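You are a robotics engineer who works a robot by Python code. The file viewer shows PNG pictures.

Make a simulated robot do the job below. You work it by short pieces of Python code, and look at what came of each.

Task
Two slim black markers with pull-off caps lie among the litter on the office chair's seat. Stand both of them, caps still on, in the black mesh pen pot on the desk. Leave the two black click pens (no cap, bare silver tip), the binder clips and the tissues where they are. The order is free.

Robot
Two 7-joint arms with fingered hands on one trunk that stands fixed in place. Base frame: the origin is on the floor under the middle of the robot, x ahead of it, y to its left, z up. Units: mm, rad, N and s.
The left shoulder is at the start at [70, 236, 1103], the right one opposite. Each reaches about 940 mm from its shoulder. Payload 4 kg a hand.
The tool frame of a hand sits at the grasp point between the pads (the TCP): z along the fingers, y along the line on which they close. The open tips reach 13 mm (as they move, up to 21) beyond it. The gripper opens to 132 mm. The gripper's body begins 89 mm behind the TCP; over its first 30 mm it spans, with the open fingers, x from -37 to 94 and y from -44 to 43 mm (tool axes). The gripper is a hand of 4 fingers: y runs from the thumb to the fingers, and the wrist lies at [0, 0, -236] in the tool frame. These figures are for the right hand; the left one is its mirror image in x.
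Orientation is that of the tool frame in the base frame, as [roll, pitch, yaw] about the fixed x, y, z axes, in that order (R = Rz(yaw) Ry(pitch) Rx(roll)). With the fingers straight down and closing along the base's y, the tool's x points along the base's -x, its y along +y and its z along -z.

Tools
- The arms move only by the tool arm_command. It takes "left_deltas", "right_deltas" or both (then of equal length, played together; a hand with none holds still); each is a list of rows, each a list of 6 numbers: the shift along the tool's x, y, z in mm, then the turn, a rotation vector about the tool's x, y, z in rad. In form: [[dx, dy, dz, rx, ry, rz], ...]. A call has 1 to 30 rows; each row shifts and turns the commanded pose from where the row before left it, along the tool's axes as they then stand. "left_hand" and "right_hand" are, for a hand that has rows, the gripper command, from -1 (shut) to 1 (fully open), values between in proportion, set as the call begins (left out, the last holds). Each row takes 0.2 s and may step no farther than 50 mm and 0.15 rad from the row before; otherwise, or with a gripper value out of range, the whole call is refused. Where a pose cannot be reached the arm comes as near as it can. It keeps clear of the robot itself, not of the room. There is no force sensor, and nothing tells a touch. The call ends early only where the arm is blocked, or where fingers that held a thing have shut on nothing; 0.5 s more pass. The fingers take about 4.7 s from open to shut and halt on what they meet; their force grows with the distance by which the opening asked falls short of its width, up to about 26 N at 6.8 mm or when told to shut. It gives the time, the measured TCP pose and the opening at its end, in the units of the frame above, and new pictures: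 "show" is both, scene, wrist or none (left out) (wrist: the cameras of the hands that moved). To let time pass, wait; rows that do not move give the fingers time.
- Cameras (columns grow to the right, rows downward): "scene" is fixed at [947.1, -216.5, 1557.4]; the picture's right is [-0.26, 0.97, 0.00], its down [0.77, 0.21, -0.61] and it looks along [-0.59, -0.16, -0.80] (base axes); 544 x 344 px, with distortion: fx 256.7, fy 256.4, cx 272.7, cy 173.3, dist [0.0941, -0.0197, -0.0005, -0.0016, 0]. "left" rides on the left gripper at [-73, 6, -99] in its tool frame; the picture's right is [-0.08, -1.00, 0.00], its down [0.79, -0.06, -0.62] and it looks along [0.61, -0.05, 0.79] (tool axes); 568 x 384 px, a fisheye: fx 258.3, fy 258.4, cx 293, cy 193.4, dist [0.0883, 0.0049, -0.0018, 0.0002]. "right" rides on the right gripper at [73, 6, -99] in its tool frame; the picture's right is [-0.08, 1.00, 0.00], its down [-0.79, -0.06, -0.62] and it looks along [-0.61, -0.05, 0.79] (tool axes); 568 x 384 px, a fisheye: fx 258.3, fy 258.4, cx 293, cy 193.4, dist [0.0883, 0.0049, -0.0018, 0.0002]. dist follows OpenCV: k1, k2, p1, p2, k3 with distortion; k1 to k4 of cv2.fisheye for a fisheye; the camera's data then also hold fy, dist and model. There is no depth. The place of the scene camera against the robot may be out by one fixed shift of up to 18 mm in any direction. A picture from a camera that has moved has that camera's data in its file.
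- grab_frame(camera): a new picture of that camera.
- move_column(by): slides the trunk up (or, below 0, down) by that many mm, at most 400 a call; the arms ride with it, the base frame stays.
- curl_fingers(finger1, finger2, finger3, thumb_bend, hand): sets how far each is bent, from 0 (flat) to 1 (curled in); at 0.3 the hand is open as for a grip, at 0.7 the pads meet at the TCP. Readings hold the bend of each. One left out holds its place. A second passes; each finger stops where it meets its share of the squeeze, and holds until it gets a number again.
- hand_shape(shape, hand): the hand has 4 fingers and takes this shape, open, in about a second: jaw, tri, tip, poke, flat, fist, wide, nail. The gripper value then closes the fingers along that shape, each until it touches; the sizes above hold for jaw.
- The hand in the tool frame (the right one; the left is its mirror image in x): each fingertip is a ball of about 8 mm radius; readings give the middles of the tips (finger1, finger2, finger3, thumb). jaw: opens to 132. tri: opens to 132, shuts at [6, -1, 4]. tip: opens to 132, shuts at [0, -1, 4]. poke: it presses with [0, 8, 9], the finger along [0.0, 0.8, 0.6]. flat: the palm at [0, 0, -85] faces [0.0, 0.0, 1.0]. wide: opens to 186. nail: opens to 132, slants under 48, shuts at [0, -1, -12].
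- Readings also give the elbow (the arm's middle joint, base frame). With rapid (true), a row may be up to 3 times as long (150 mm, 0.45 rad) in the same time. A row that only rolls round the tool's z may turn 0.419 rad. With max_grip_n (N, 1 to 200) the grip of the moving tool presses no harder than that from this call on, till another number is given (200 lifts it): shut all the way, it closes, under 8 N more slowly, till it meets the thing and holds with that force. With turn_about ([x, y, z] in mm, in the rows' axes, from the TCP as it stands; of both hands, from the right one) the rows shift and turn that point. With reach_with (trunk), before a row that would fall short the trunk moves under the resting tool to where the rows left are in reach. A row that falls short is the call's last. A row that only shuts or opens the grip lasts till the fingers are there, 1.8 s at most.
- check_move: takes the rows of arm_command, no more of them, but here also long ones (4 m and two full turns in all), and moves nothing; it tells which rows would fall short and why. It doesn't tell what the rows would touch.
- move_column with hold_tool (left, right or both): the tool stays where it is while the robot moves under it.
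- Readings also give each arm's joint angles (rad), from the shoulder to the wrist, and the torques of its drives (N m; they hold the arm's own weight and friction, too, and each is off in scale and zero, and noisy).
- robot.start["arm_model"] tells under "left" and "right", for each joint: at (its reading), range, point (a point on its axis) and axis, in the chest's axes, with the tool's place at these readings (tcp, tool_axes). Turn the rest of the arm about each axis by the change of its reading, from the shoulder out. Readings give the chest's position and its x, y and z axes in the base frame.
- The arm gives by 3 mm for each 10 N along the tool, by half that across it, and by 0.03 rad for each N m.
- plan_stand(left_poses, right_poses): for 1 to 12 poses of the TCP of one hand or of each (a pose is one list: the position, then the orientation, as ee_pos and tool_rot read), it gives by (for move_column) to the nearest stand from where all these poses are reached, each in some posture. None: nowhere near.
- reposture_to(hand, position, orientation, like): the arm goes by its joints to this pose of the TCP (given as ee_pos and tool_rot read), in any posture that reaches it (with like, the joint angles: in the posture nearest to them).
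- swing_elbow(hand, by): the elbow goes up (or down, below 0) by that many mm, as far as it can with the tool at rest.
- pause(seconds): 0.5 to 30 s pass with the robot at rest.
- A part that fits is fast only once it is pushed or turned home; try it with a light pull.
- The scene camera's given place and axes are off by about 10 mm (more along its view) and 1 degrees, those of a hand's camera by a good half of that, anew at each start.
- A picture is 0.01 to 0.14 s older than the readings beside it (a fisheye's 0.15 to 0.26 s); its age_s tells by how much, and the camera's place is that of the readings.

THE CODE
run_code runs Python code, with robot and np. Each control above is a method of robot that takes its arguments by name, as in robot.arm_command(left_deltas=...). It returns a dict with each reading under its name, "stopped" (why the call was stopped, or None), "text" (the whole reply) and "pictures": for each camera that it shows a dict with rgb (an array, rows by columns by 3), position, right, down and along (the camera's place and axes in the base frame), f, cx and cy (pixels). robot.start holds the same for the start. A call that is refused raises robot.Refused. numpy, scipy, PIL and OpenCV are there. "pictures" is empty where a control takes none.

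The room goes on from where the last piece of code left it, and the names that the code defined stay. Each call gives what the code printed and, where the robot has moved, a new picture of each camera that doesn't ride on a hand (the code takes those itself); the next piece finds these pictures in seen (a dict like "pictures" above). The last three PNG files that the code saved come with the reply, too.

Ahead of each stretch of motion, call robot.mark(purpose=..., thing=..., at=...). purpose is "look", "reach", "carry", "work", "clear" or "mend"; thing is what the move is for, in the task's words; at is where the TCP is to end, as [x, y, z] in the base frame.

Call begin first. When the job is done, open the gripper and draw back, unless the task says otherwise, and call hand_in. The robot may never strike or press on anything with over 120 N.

Request:
begin()

```text
The code runs in /workdir/runs/start0.
t: 0.0
left_ee_pos: [558.9, -54.1, 1079.3]
left_tool_rot: [3.14, -0.002, -3.142]
left_grip_width: 131.7
left_shape: jaw
left_bend: [0.3, 0.3, 0.3, 0.3]
left_fingertips: [[-22.8, 73.6, 4.9], [0.4, 73.7, 4.7], [22.7, 73.6, 5.3], [0.4, -76.3, 3.1]]
left_joint angles: [2.548, -0.237, -2.407, 1.18, -0.86, 1.26, -1.672]
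left_joint torques: [19.25, 9.34, -1.71, -7.72, -0.14, 0.35, -0.08]
left_elbow: [275.5, 135.4, 1364.8]
right_ee_pos: [387.9, -548.1, 1086.2]
right_tool_rot: [3.14, 0.0, -3.141]
right_grip_width: 131.7
right_shape: jaw
right_bend: [0.3, 0.3, 0.3, 0.3]
right_fingertips: [[23.0, 74.1, 4.7], [0.0, 74.4, 5.3], [-23.8, 74.5, 4.5], [-0.5, -74.8, 4.0]]
right_joint angles: [0.007, 2.457, -0.075, 1.614, -1.45, 0.881, 0.063]
right_joint torques: [7.58, 12.65, 4.77, -5.94, 0.07, -0.05, -0.36]
right_elbow: [100.6, -455.5, 1369.4]
trunk travel left (down, up): [-583.0, 357.0]
chest position: [4.0, -3.1, 1102.6]
chest axes: [[1.0, -0.0002, -0.0028], [0.0002, 1.0, 0.0021], [0.0028, -0.0021, 1.0]]
at 0 s; pictures: scene
```

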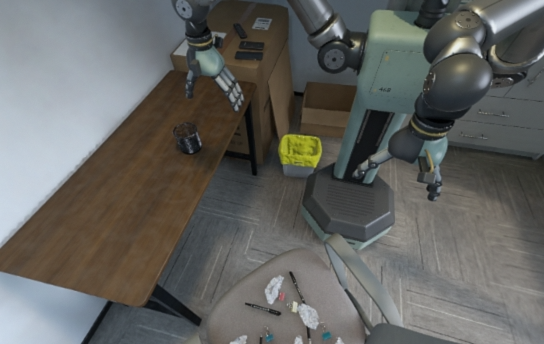

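```python
from PIL import Image
import cv2, json
print(robot.start.keys())
print(robot.start['arm_model'])
P={}
for c in ['scene','left','right']:
    r=robot.grab_frame(camera=c)
    p=r['pictures'][c]; P[c]=p
    print(c,{k:v for k,v in p.items() if k!='rgb'})
    im=Image.fromarray(p['rgb']); im.resize((im.width*3,im.height*3),Image.LANCZOS).save(c+'0.png')
```

```text
dict_keys(['stopped', 'text', 't', 'left_ee_pos', 'left_tool_rot', 'left_grip_width', 'left_shape', 'left_bend', 'left_fingertips', 'left_joint angles', 'left_joint torques', 'left_elbow', 'right_ee_pos', 'right_tool_rot', 'right_grip_width', 'right_shape', 'right_bend', 'right_fingertips', 'right_joint angles', 'right_joint torques', 'right_elbow', 'trunk travel left (down, up)', 'chest position', 'chest axes', 'pictures', 'arm_model'])
{'left': {'at': [2.54783, -0.23667, -2.40663, 1.18002, -0.85975, 1.26048, -1.67133], 'range': [[-1.15192, 2.96706], [-0.40143, 2.56563], [-2.56563, 2.56563], [0.03491, 2.51327], [-1.46608, 1.46608], [-2.00713, 2.00713], [-3.00197, 3.00197]], 'point': [[66.9, 164.6, 0.1], [66.9, 237.8, 0.0], [123.3, 213.6, 84.1], [271.6, 136.5, 263.5], [475.7, -56.5, 239.1], [550.2, -49.1, 215.5], [550.4, -49.3, 160.5]], 'axis': [[0.0, -1.0, 0.0021], [-0.8304, 0.0012, 0.5571], [-0.5416, 0.2328, -0.8078], [0.6538, 0.7207, -0.2306], [-0.2995, -0.0334, -0.9535], [-0.0999, 0.995, -0.0035], [-0.0046, 0.003, 1.0]], 'slides': [False, False, False, False, False, False, False], 'tcp': [551.2, -49.8, -20.9], 'tool_axes': [[-1.0, 0.0004, -0.0046], [0.0004, 1.0, -0.003], [0.0046, -0.003, -1.0]]}, 'right': {'at': [0.00628, 2.45795, -0.07557, 1.61373, -1.44985, 0.88191, 0.06283], 'range': [[-1.15192, 2.96706], [-0.40143, 2.56563], [-2.56563, 2.56563], [0.03491, 2.51327], [-1.46608, 1.46608], [-2.00713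, 2.00713], [-3.00197, 3.00197]], 'point': [[66.9, -159.9, 0.8], [66.9, -233.2, 1.0], [66.2, -298.8, 81.9], [95.8, -453.9, 269.5], [376.2, -482.5, 273.7], [380.2, -543.1, 224.0], [380.5, -543.3, 169.0]], 'axis': [[0.0, -1.0, 0.0021], [-1.0, 0.0, -0.0091], [-0.0071, -0.63, 0.7766], [0.0697, 0.7744, 0.6289], [0.0358, -0.6319, 0.7742], [0.9981, 0.0622, 0.0046], [0.0048, -0.0033, -1.0]], 'slides': [False, False, False, False, False, False, False], 'tcp': [381.3, -543.9, -12.3], 'tool_axes': [[-1.0, 0.0006, -0.0048], [0.0006, 1.0, -0.0033], [0.0048, -0.0033, -1.0]]}}
scene {'position': array([ 947.1, -216.5, 1557.4]), 'right': array([-0.2586,  0.966 ,  0.    ]), 'down': array([ 0.7683,  0.2056, -0.6061]), 'along': array([-0.5855, -0.1567, -0.7954]), 'f': 256.7, 'cx': 272.7, 'cy': 173.3, 'fy': 256.4, 'dist': array([ 0.0941, -0.0197, -0.0005, -0.0016,  0.    ]), 'model': 'radial', 'age_s': 0.081}
left {'position': array([ 630.6,  -48.6, 1178.4]), 'right': array([ 7.590e-02, -9.971e-01, -4.000e-04]), 'down': array([-0.7843, -0.0599,  0.6175]), 'along': array([-0.6158, -0.0465, -0.7865]), 'f': 258.3, 'cx': 293.0, 'cy': 193.4, 'fy': 258.4, 'dist': array([ 0.0883,  0.0049, -0.0018,  0.0002]), 'model': 'fisheye', 'age_s': 0.185}
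right {'position': array([ 315.8, -542.5, 1185.4]), 'right': array([7.780e-02, 9.969e-01, 6.000e-04]), 'down': array([ 0.7846, -0.0616,  0.6169]), 'along': array([ 0.615 , -0.0475, -0.7871]), 'f': 258.3, 'cx': 293.0, 'cy': 193.4, 'fy': 258.4, 'dist': array([ 0.0883,  0.0049, -0.0018,  0.0002]), 'model': 'fisheye', 'age_s': 0.226}
at 0 s; pictures: scene0.png, left0.png, right0.png
```

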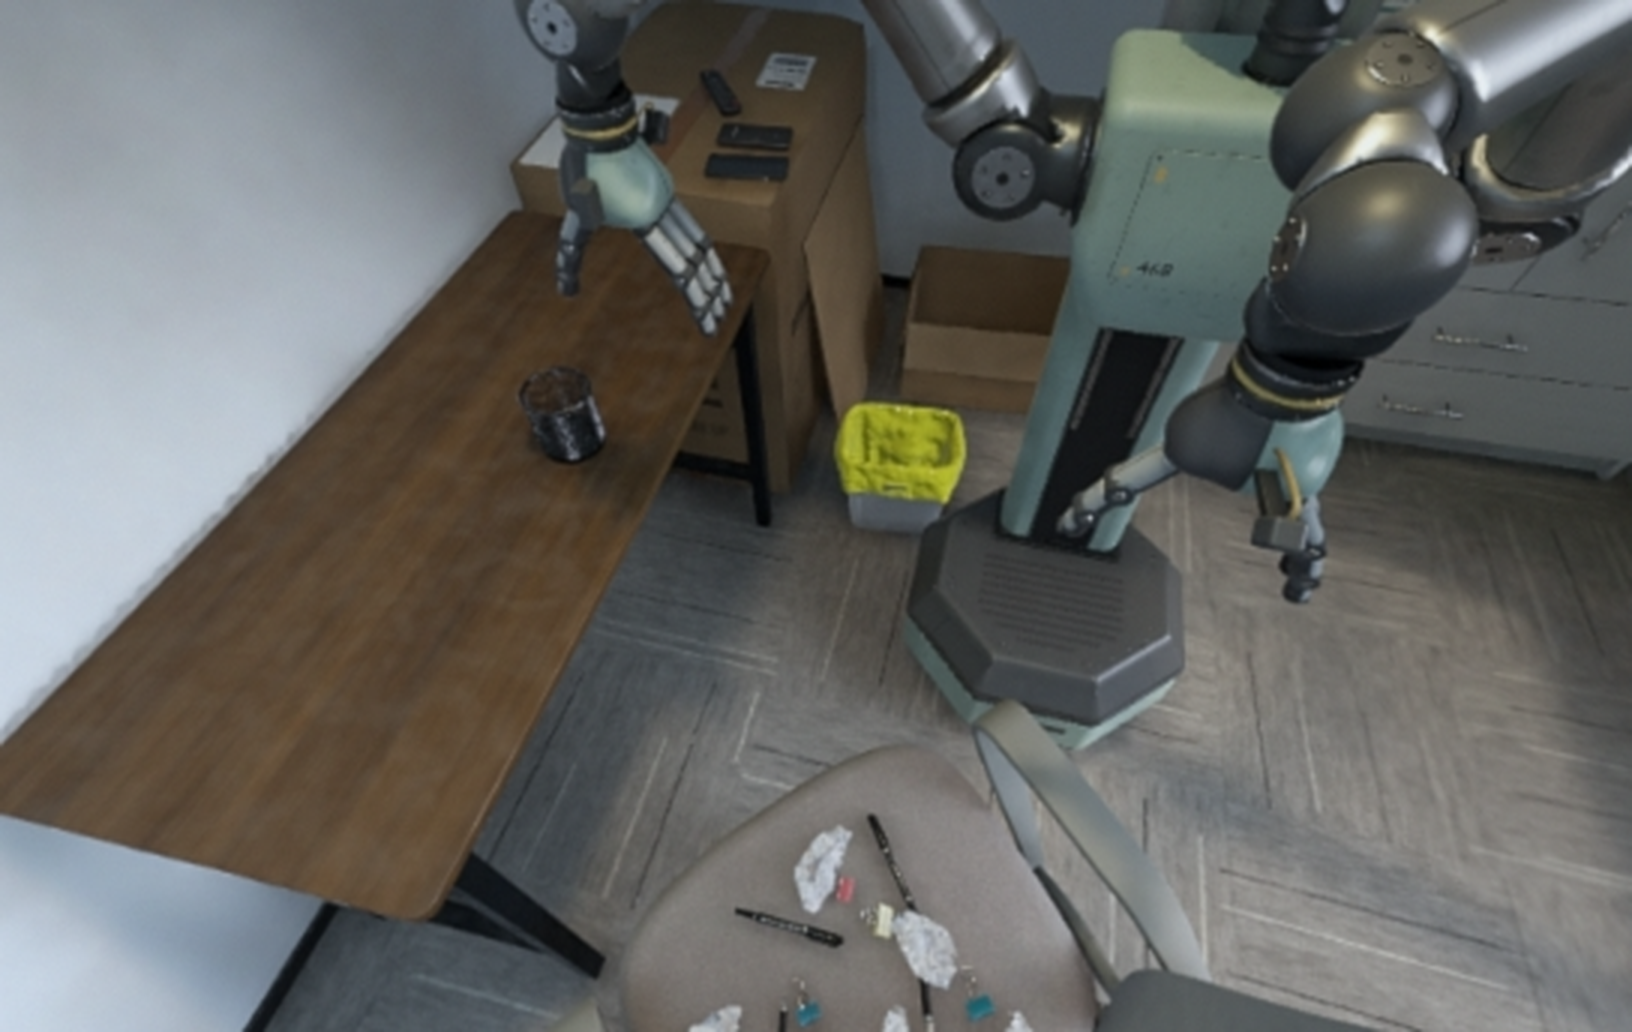

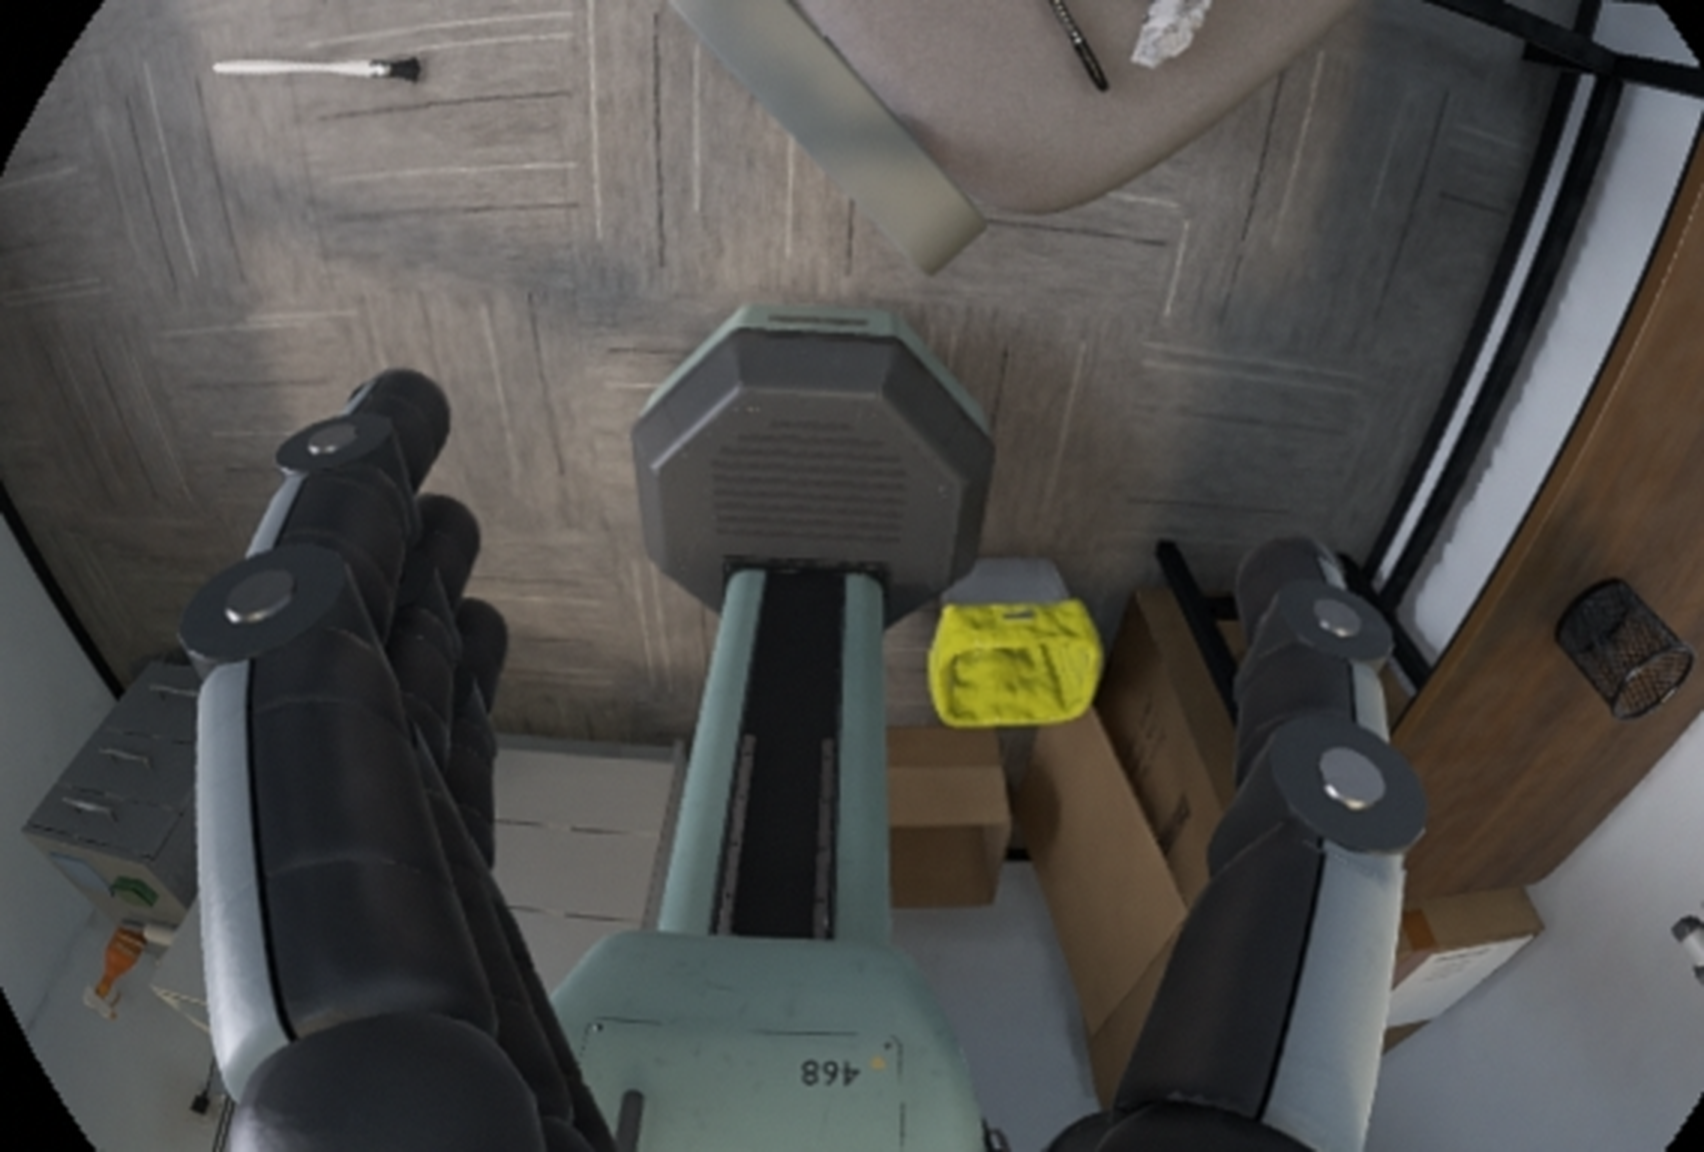

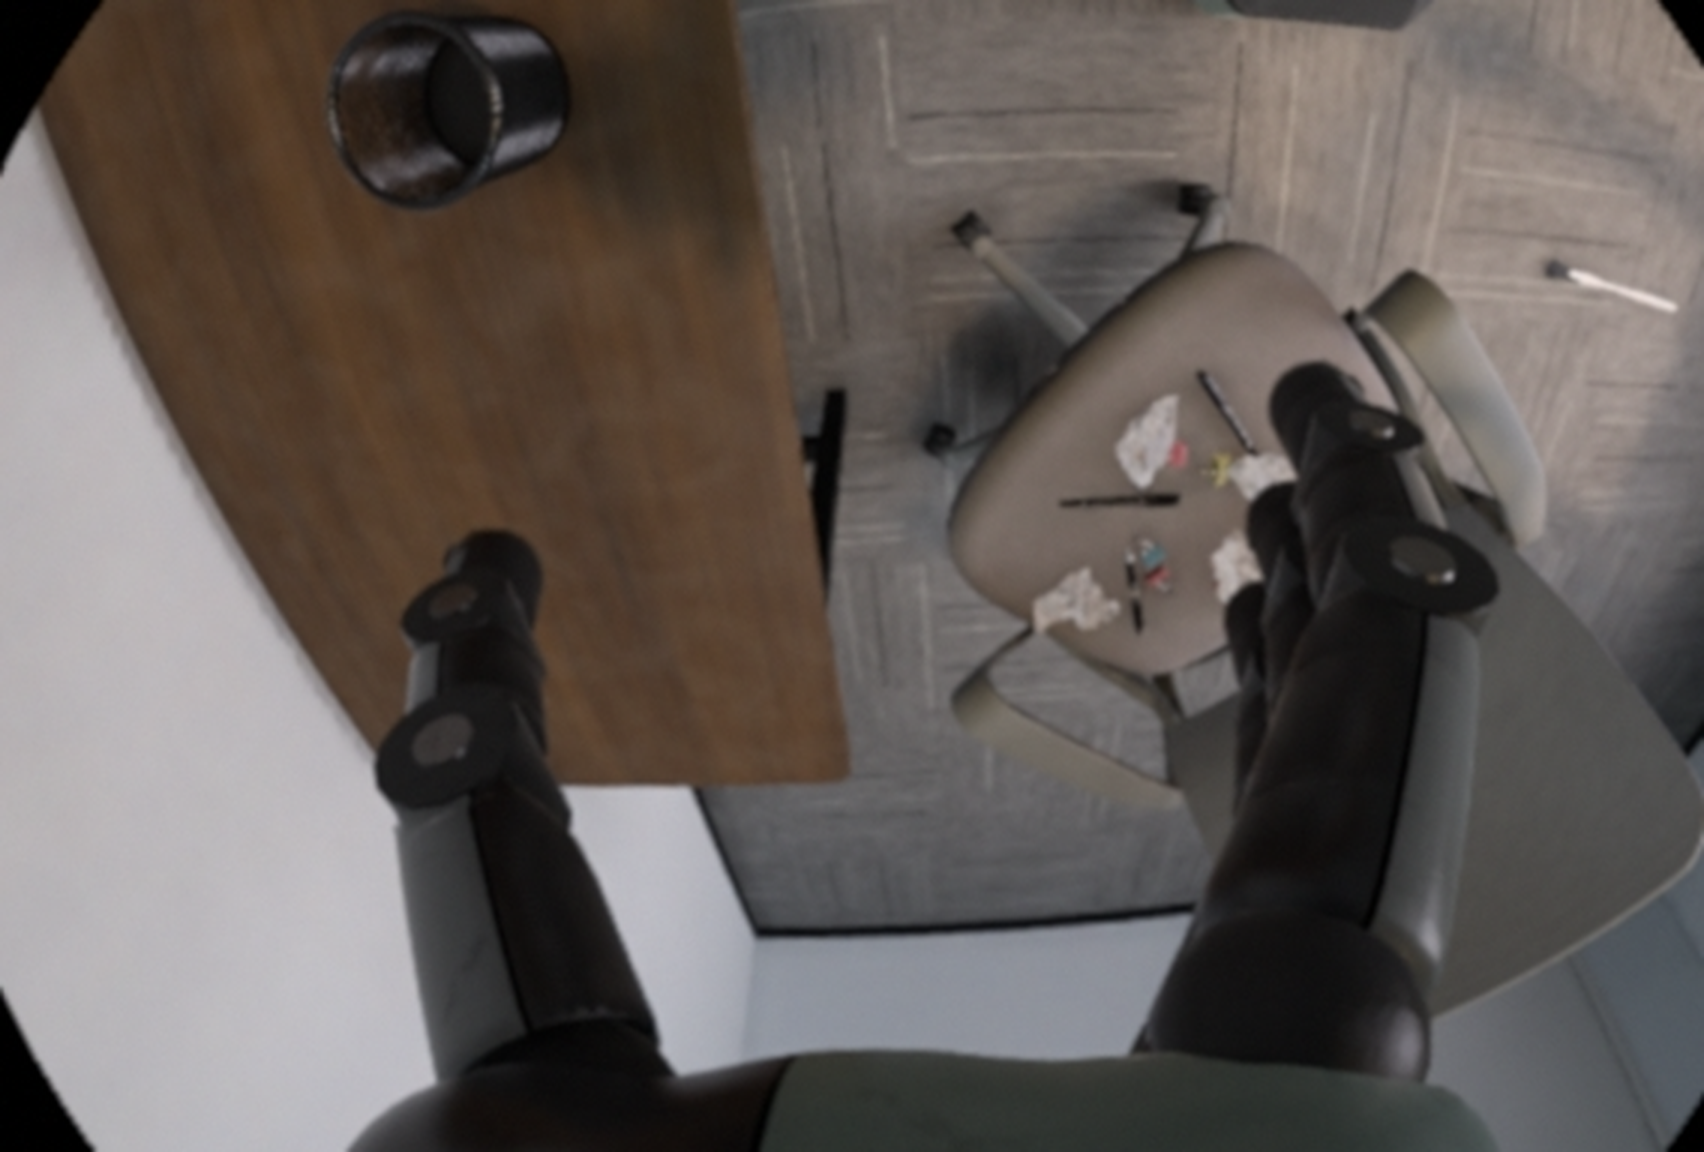

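```python
from scipy.spatial.transform import Rotation as Rot
def K(p): return np.array([[p['f'],0,p['cx']],[0,p['fy'],p['cy']],[0,0,1.]])
def Rc(p):
    M=np.array([p['right'],p['down'],p['along']]).T
    u,s,v=np.linalg.svd(M); return u@v
def ray(p,u,v):
    pt=np.array([[[u,v]]],float)
    if p['model']=='fisheye': n=cv2.fisheye.undistortPoints(pt,K(p),np.array(p['dist'],float))[0,0]
    else: n=cv2.undistortPoints(pt,K(p),np.array(p['dist'],float))[0,0]
    d=Rc(p)@np.array([n[0],n[1],1]); return np.array(p['position'],float),d/np.linalg.norm(d)
def proj(p,X):
    X=np.atleast_2d(np.array(X,float)); c=(X-p['position'])@Rc(p)
    if p['model']=='fisheye': o=cv2.fisheye.projectPoints(c[None],np.zeros(3),np.zeros(3),K(p),np.array(p['dist'],float))[0]
    else: o=cv2.projectPoints(c,np.zeros(3),np.zeros(3),K(p),np.array(p['dist'],float))[0]
    return o.reshape(-1,2)
def onz(p,u,v,z):
    o,d=ray(p,u,v); return o+d*(z-o[2])/d[2]
def tri(*obs):
    A=np.zeros((3,3));b=np.zeros(3);rs=[ray(*o) for o in obs]
    for o,d in rs:
        M=np.eye(3)-np.outer(d,d);A+=M;b+=M@o
    X=np.linalg.solve(A,b)
    return X.round(1),[round(float(np.linalg.norm(np.cross(X-o,d))),1) for o,d in rs]
from PIL import ImageDraw
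def crop(p,x0,y0,x1,y1,s,name,gamma=1.0,pts=None,step=10):
    a=p['rgb'][y0:y1,x0:x1].astype(float)/255
    a=(a**gamma*255).astype(np.uint8)
    im=Image.fromarray(a).resize(((x1-x0)*s,(y1-y0)*s),Image.BICUBIC)
    d=ImageDraw.Draw(im)
    for x in range((x0//step+1)*step,x1,step):
        X=(x-x0+.5)*s; d.line([X,0,X,8],fill='yellow'); d.text((X+2,8),str(x),fill='yellow')
    for y in range((y0//step+1)*step,y1,step):
        Y=(y-y0+.5)*s; d.line([0,Y,8,Y],fill='yellow'); d.text((10,Y-5),str(y),fill='yellow')
    if pts is not None:
        for u,v in pts:
            X=(u-x0+.5)*s;Y=(v-y0+.5)*s; d.ellipse([X-2,Y-2,X+2,Y+2],outline='lime')
    im.save(name)
def avg(c,n=6):
    ps=[robot.grab_frame(camera=c)['pictures'][c] for i in range(n)]
    p=dict(ps[-1]); p['rgb']=np.mean([q['rgb'] for q in ps],0).round().astype(np.uint8); return p
P={c:avg(c) for c in ['scene','left','right']}
crop(P['scene'],200,240,380,344,9,'a.png')
crop(P['right'],320,100,450,230,9,'b.png')
crop(P['left'],300,0,460,100,9,'c.png')
```

```text
at 0 s; pictures: a.png, b.png, c.png
```

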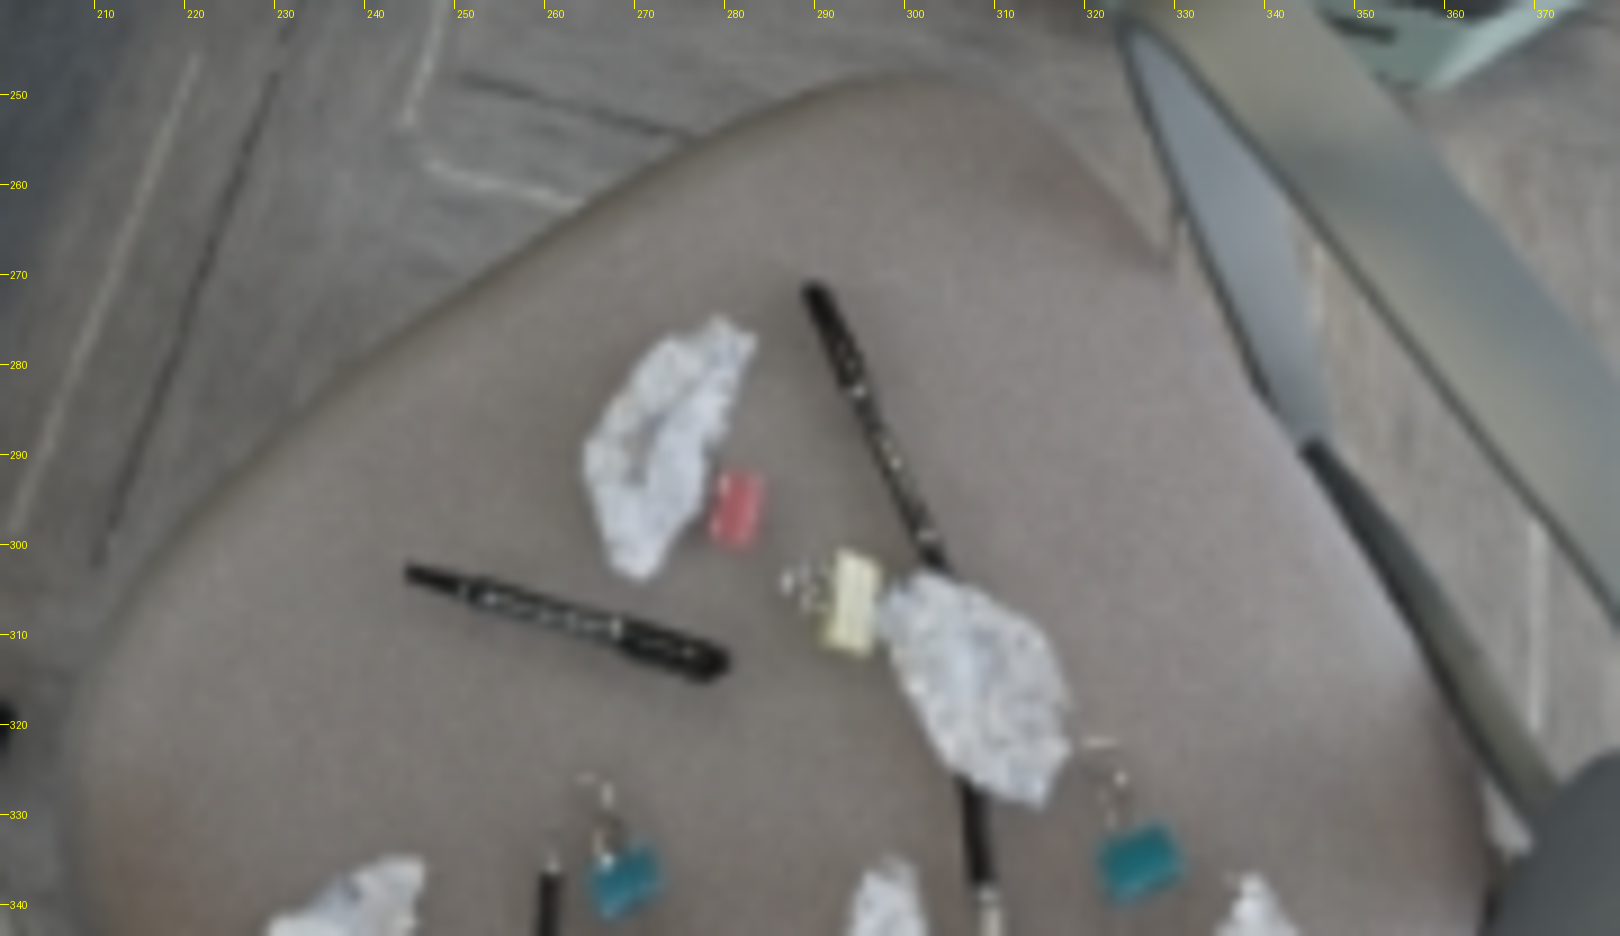

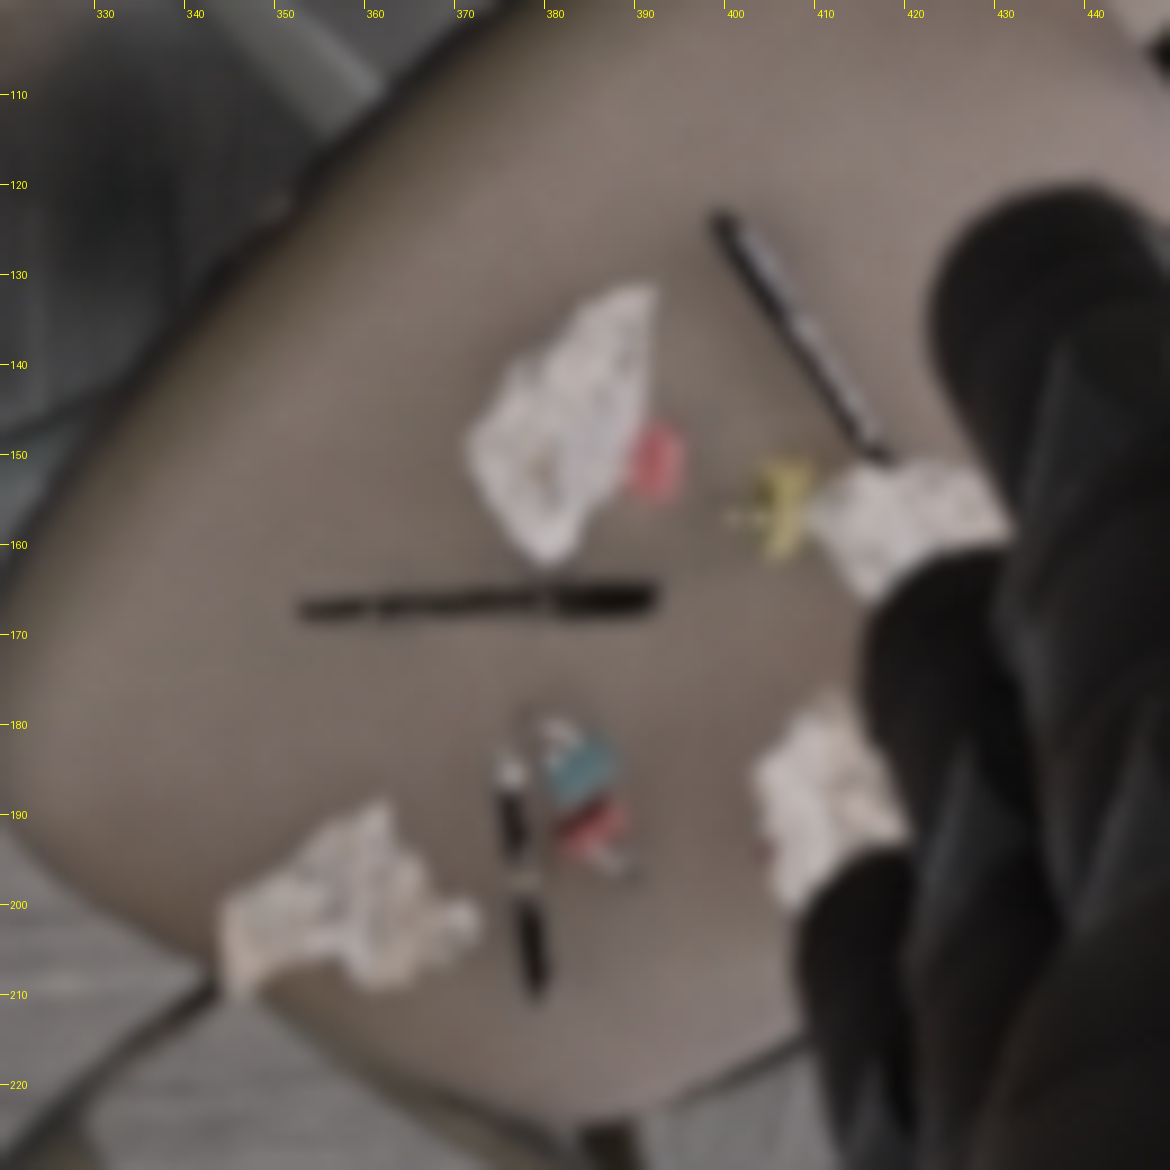

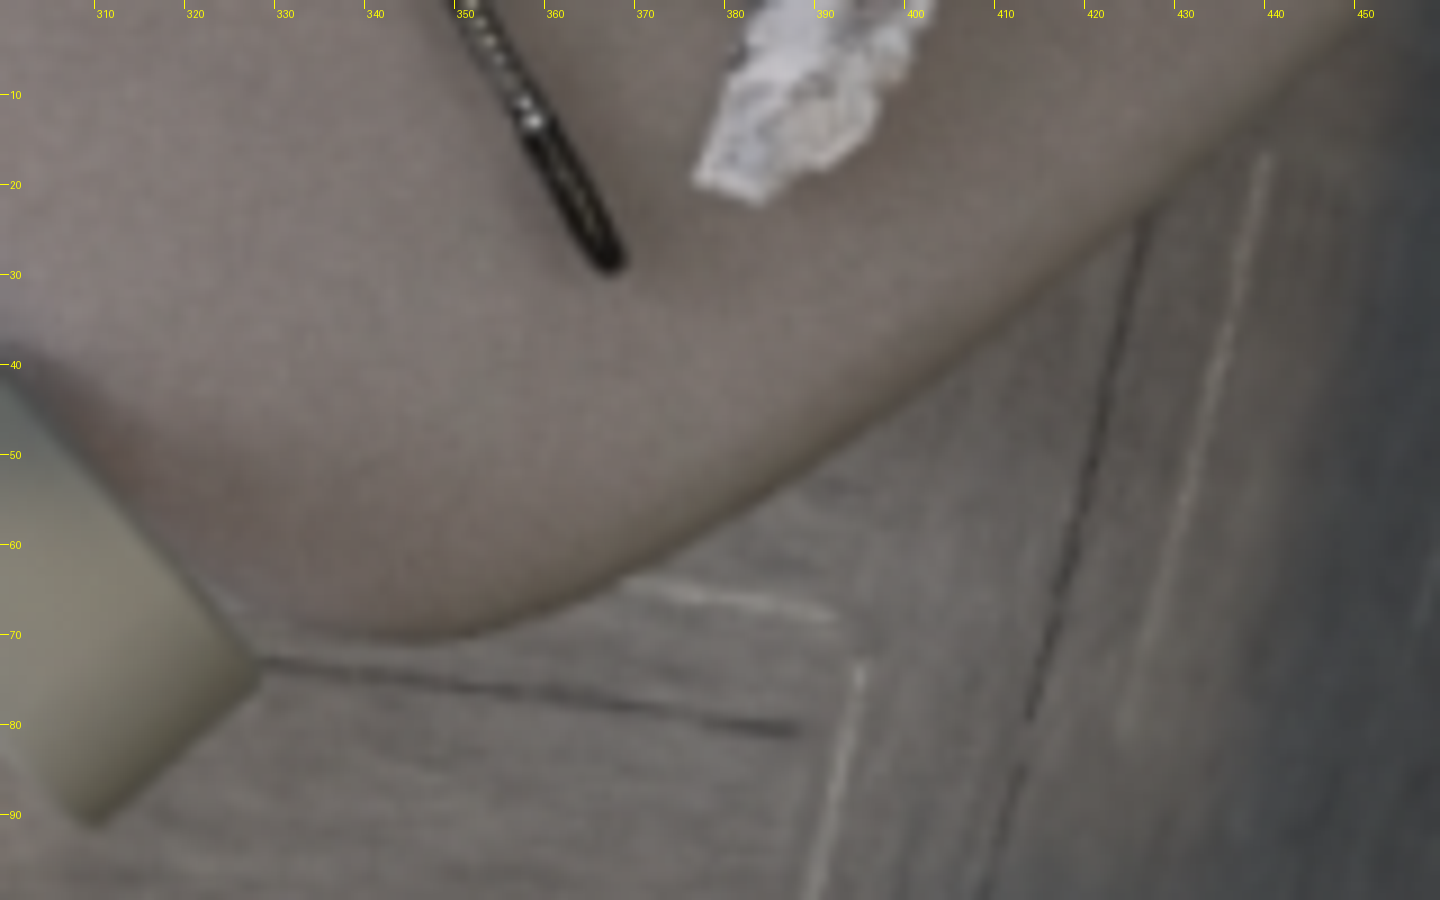

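```python
S,L,Rr=P['scene'],P['left'],P['right']
print('A cap',tri((S,280.7,313.5),(Rr,392.7,165.7)))
print('A tail',tri((S,244.5,302.8),(Rr,352.5,167.5)))
print('B cap',tri((S,289.5,270.8),(Rr,399,123),(L,367.8,30)))
print('B cap',tri((S,289.5,270.8),(Rr,399,123)),tri((Rr,399,123),(L,367.8,30)))
print('B tail',tri((S,304,303),(Rr,418,151)))
print('red',tri((S,281.3,296),(Rr,392.5,151)))
print('teal',tri((S,269,337.5),(Rr,384,184.5)))
print('desk corner',tri((S,143,306),(Rr,282.5,259.5)))
print('arm front',tri((S,325,242),(L,328.5,75),(Rr,455,104)))
crop(S,160,110,220,170,16,'a.png',.7)
crop(Rr,100,0,200,80,12,'b.png',.7)
crop(L,505,180,568,250,14,'c.png',.7)
```

```text
A cap (array([ 773.8, -239.2,  479.4]), [7.0, 7.0])
A tail (array([ 773.7, -377.8,  478.4]), [5.5, 5.5])
B cap (array([ 618.6, -239. ,  478.6]), [5.3, 8.8, 4.2])
B cap (array([ 620.6, -240.1,  480.4]), [6.9, 6.9]) (array([ 620. , -241.5,  476. ]), [6.3, 6.3])
B tail (array([ 718.9, -162. ,  484.3]), [5.8, 5.8])
red (array([ 717.4, -249.5,  480.6]), [5.8, 5.8])
teal (array([ 852.3, -260.1,  477.3]), [5.4, 5.4])
desk corner (array([ 889.7, -611.3,  741.4]), [5.7, 5.7])
arm front (array([ 515.3, -134.2,  595.7]), [11.7, 4.9, 12.8])
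at 0 s; pictures: a.png, b.png, c.png
```

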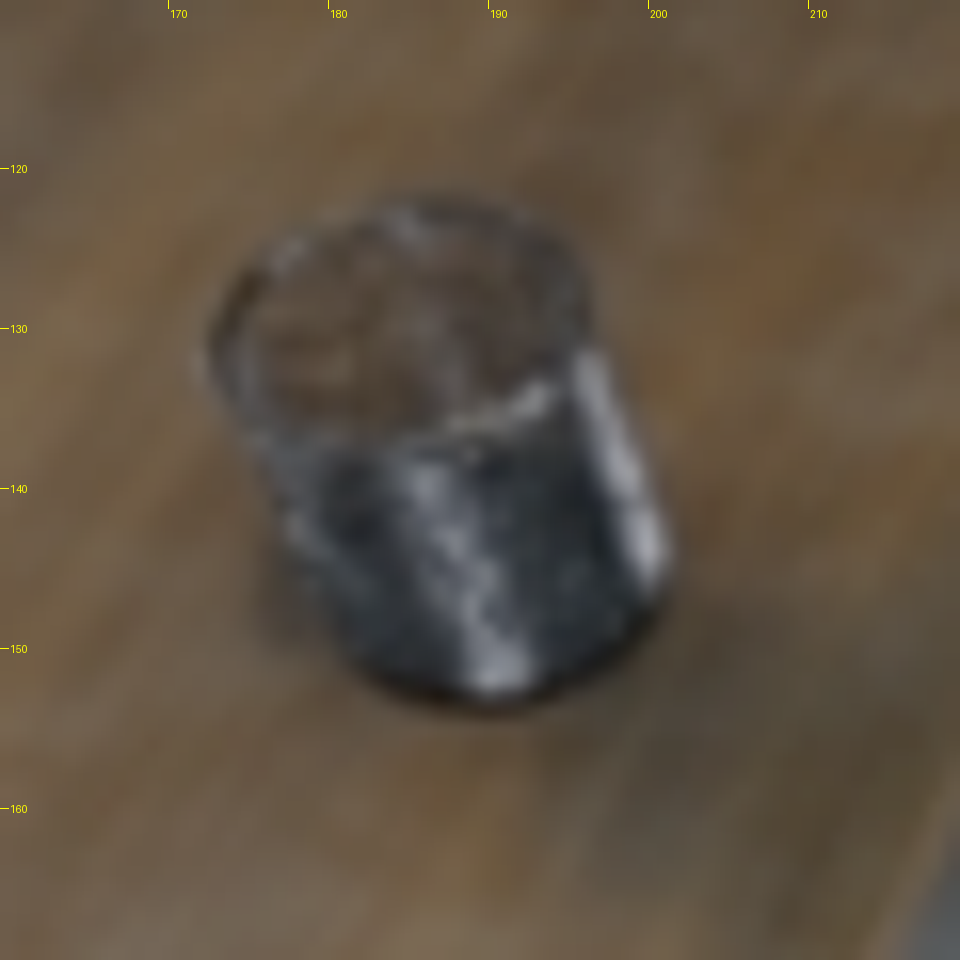

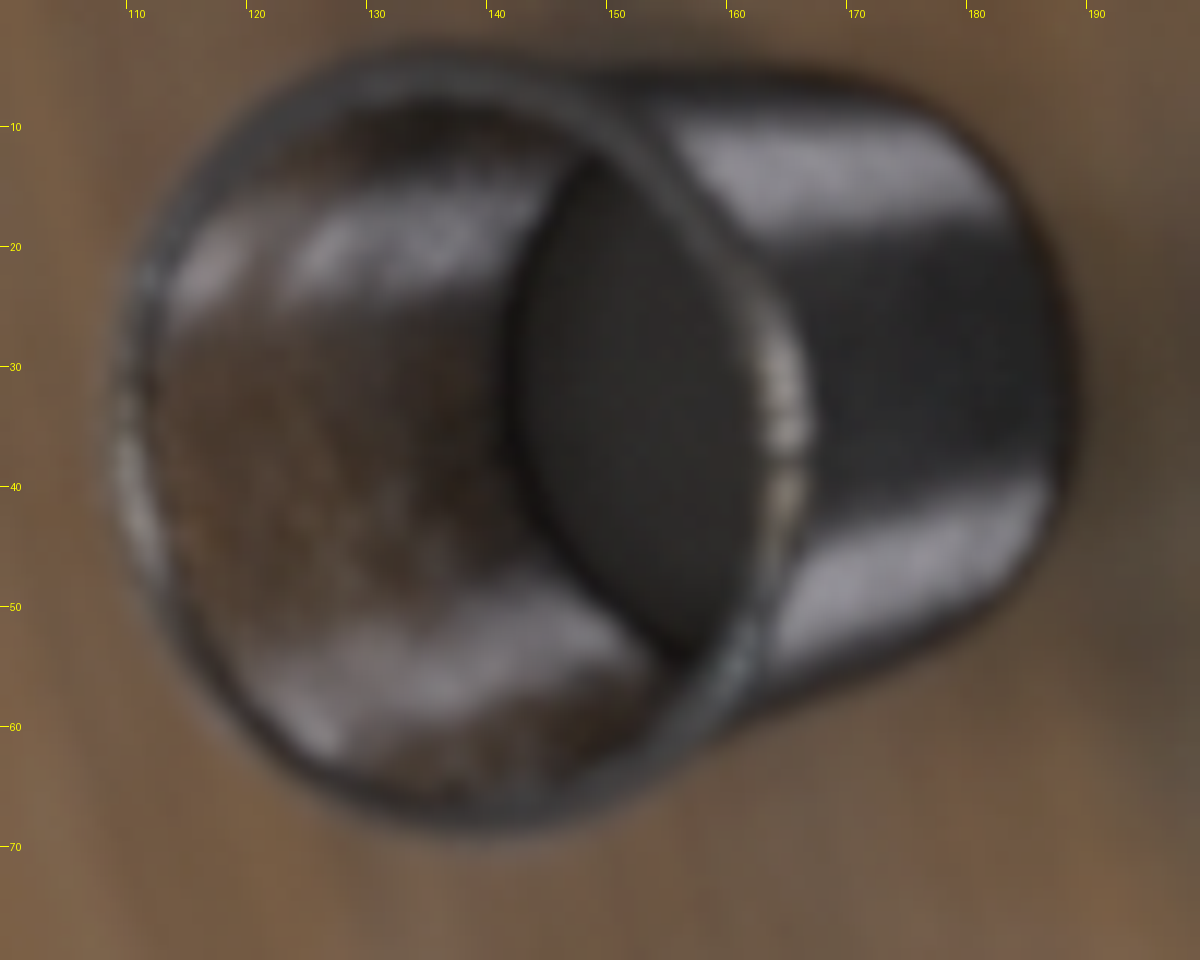

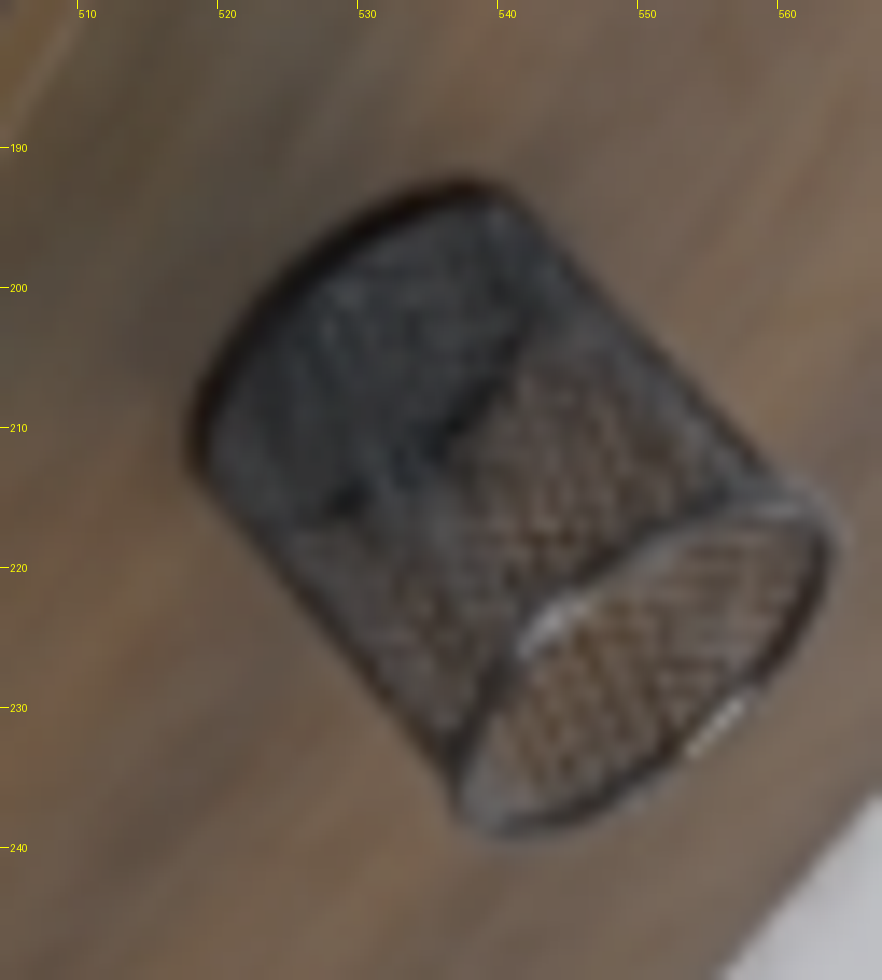

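```python
print('rim',tri((S,184.3,129.7),(Rr,137.7,36.3),(L,550.2,227.5)),tri((Rr,137.7,36.3),(L,550.2,227.5)))
print('bot',tri((S,189.8,145.5),(Rr,165,31),(L,530.3,204.7)),tri((Rr,165,31),(L,530.3,204.7)))
for z in (835,845):
  pts=np.array([onz(Rr,u,v,z) for u,v in [(110.3,35),(165,35),(135,5.7),(140,67),(120,11.5),(150,10.5),(158,59),(119,58)]])
  A=np.c_[2*pts[:,:2],np.ones(len(pts))]; s=np.linalg.lstsq(A,(pts[:,:2]**2).sum(1),rcond=None)[0]; print(z,s[:2],np.sqrt(s[2]+s[0]**2+s[1]**2))
print('desk edge',[onz(Rr,u,v,742).round() for u,v in [(246,2),(262,130),(282,255)]],[onz(S,u,v,742).round() for u,v in [(256,84),(171,70),(0,250)]])
print('arm L', tri((L,328.5,75),(Rr,455,104)),tri((L,310,91),(Rr,471,90)))
for z in (640,690):
  print('armL',[onz(Rr,u,v,z).round() for u,v in [(470,110),(482,98),(503,178),(514,170)]],[onz(S,u,v,z).round() for u,v in [(330,247),(345,245),(388,322),(403,325)]],[onz(L,u,v,z).round() for u,v in [(224,0),(263,0),(310,91),(328,75)]])
  print('armR',[onz(Rr,u,v,z).round() for u,v in [(318,238),(328,225),(393,270),(392,262)]])
for z in (900,1000,1050): print('back',[onz(Rr,u,v,z).round() for u,v in [(565,280),(480,338),(412,290),(390,245)]],[onz(S,u,v,z).round() for u,v in [(372,325),(368,343),(455,343)]])
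im=Image.fromarray(Rr['rgb']); crop(Rr,280,60,568,384,4,'a.png',.7,step=20)
```

```text
rim (array([ 305.2, -746. ,  841.4]), [5.1, 3.7, 4.8]) (array([ 306.2, -743.9,  839.8]), [3.4, 3.4])
bot (array([ 305.2, -748.2,  749.7]), [6.1, 4.7, 6.2]) (array([ 306.2, -746.4,  746.9]), [4.5, 4.5])
835 [ 309.8180475 -751.1208377] 41.850098594413424
845 [ 309.98876532 -745.16704667] 40.65574646556899
desk edge [array([ 289., -612.,  742.]), array([ 509., -615.,  742.]), array([ 873., -616.,  742.])] [array([-211., -619.,  742.]), array([ -203., -1107.,   742.]), array([  847., -1104.,   742.])]
arm L (array([ 516.4, -140.2,  593.8]), [7.5, 7.5]) (array([ 476.9, -102.9,  597. ]), [7.5, 7.5])
armL [array([ 520., -129.,  640.]), array([ 489., -102.,  640.]), array([733.,  67., 640.]), array([705.,  98., 640.])] [array([ 545., -107.,  640.]), array([523., -56., 640.]), array([730.,  88., 640.]), array([725., 130., 640.])] [array([653.,  81., 640.]), array([654.,   9., 640.]), array([482., -95., 640.]), array([ 520., -128.,  640.])]
armR [array([ 925., -511.,  640.]), array([ 870., -480.,  640.]), array([1139., -227.,  640.]), array([1086., -241.,  640.])]
armL [array([ 502., -167.,  690.]), array([ 473., -143.,  690.]), array([694.,  11., 690.]), array([669.,  40., 690.])] [array([ 567., -113.,  690.]), array([546., -64., 690.]), array([741.,  71., 690.]), array([737., 111., 690.])] [array([651.,  69., 690.]), array([652.,   3., 690.]), array([496., -91., 690.]), array([ 530., -121.,  690.])]
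armR [array([ 869., -514.,  690.]), array([ 819., -486.,  690.]), array([1063., -256.,  690.]), array([1015., -269.,  690.])]
back [array([967., 298., 900.]), array([1326.,  126.,  900.]), array([ 837., -313.,  900.]), array([ 667., -399.,  900.])] [array([807., -31., 900.]), array([841., -39., 900.]), array([790., 130., 900.])]
back [array([ 739.,    4., 1000.]), array([ 972., -108., 1000.]), array([ 654., -393., 1000.]), array([ 544., -449., 1000.])] [array([ 828.,  -60., 1000.]), array([ 857.,  -66., 1000.]), array([ 814.,   77., 1000.])]
back [array([ 625., -144., 1050.]), array([ 795., -225., 1050.]), array([ 563., -433., 1050.]), array([ 482., -474., 1050.])] [array([ 839.,  -74., 1050.]), array([ 865.,  -80., 1050.]), array([ 826.,   51., 1050.])]
at 0 s; pictures: a.png
```

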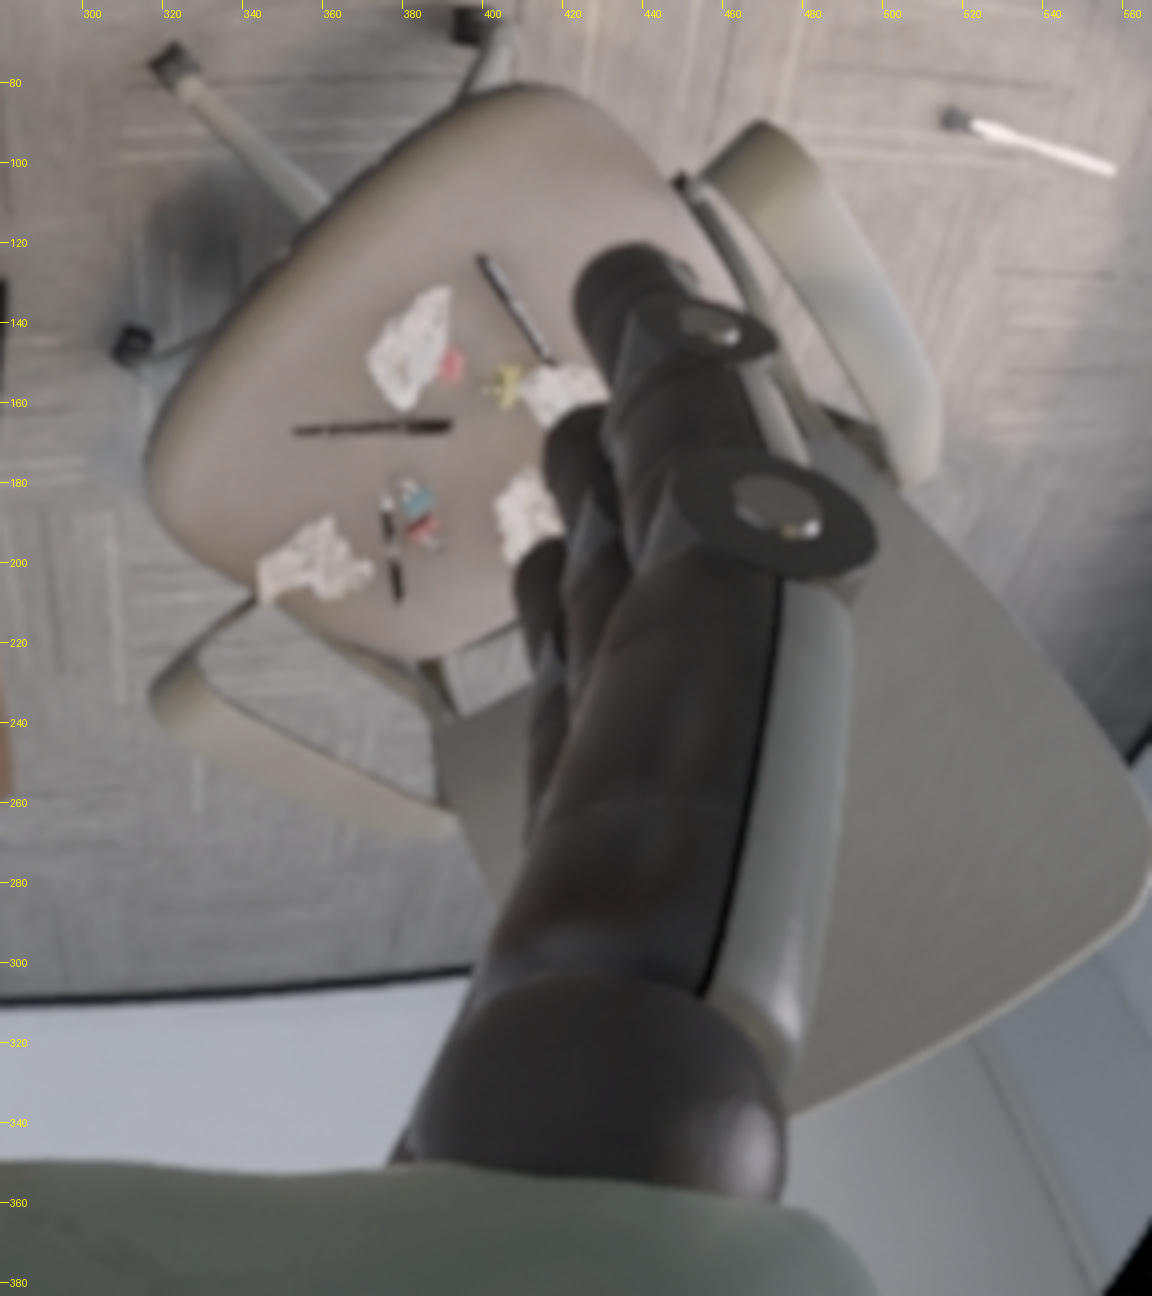

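```python
from scipy.optimize import least_squares
AM=robot.start['arm_model']
CH0=np.array(robot.start['chest position']); CA=np.array(robot.start['chest axes']).T
def fk(q,side='right',dz=0):
    m=AM[side]; T=np.eye(4); pts=[]
    for i in range(7):
        a=np.array(m['axis'][i]);a=a/np.linalg.norm(a);p=np.array(m['point'][i])
        pts.append(T[:3,:3]@p+T[:3,3])
        R=Rot.from_rotvec(a*(q[i]-m['at'][i])).as_matrix(); M=np.eye(4);M[:3,:3]=R;M[:3,3]=p-R@p; T=T@M
    tcp=T[:3,:3]@np.array(m['tcp'])+T[:3,3]; R=T[:3,:3]@np.array(m['tool_axes']).T
    c=CH0+[0,0,dz]
    return c+CA@tcp, CA@R, np.array([c+CA@p for p in pts])
def ik(p,R,q0,side='right',dz=0,w=0.5):
    rg=np.array(AM[side]['range']); q0=np.clip(q0,rg[:,0]+1e-3,rg[:,1]-1e-3)
    def f(q):
        t,Rq,_=fk(q,side,dz); return np.r_[t-p,300*Rot.from_matrix(R.T@Rq).as_rotvec(),w*(q-q0)]
    s=least_squares(f,q0,bounds=(rg[:,0],rg[:,1])); return s.x,np.linalg.norm(s.fun[:6])
def Rxz(x,z):
    z=np.array(z,float);z/=np.linalg.norm(z);x=np.array(x,float);x=x-z*(x@z);x/=np.linalg.norm(x);return np.c_[x,np.cross(z,x),z]
def rpy(R): return Rot.from_matrix(R).as_euler('xyz')
def pose(p,R): return [float(v) for v in np.r_[p,rpy(R)]]
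q0=np.array(robot.start['right_joint angles']); print(fk(q0))
RA=Rxz([0,1,0],[0,0,-1]); RB=Rxz([-.79,-.61,0],[0,0,-1])
pA=np.array([774,-300,470.]); pB=np.array([667,-202,470.])
def Rpot(az,th):
    h=np.array([np.cos(np.radians(az)),np.sin(np.radians(az)),0]);t=np.radians(th)
    return Rxz([0,0,1],h*np.cos(t)-np.array([0,0,1])*np.sin(t))
pP=np.array([306,-746,860.])
for nm,ps in [('A',[pose(pA,RA)]),('A2',[pose(pA,Rxz([0,-1,0],[0,0,-1]))]),('B',[pose(pB,RB)]),('P',[pose(pP,Rpot(-90,25))]),('all',[pose(pA,RA),pose(pB,RB),pose(pP,Rpot(-90,25)),pose(pP+[0,0,100],Rpot(-90,25))])]:
    print(nm,robot.plan_stand(right_poses=ps)['text'])
```

```text
(array([ 385.24738363, -547.05835868, 1088.0746579 ]), array([[-1.00001152e+00,  4.61401286e-04,  2.83328371e-03],
       [ 4.79867436e-04,  1.00000708e+00, -1.14764460e-03],
       [-2.83226025e-03, -1.14863640e-03, -1.00001842e+00]]), array([[  70.87026   , -163.01506   , 1102.87689   ],
       [  70.85612683, -236.31547999, 1102.92296008],
       [  70.31179934, -302.1619158 , 1183.62428142],
       [ 100.2735843 , -457.82551895, 1370.700829  ],
       [ 380.69427657, -486.32037103, 1374.27250348],
       [ 384.61211295, -546.76696192, 1324.37898605],
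       [ 384.80394921, -546.84857155, 1269.37786249]]))
A by: None
A2 by: None
B by: -400.0
P by: 0.0
all by: None
at 0 s; pictures: scene
```

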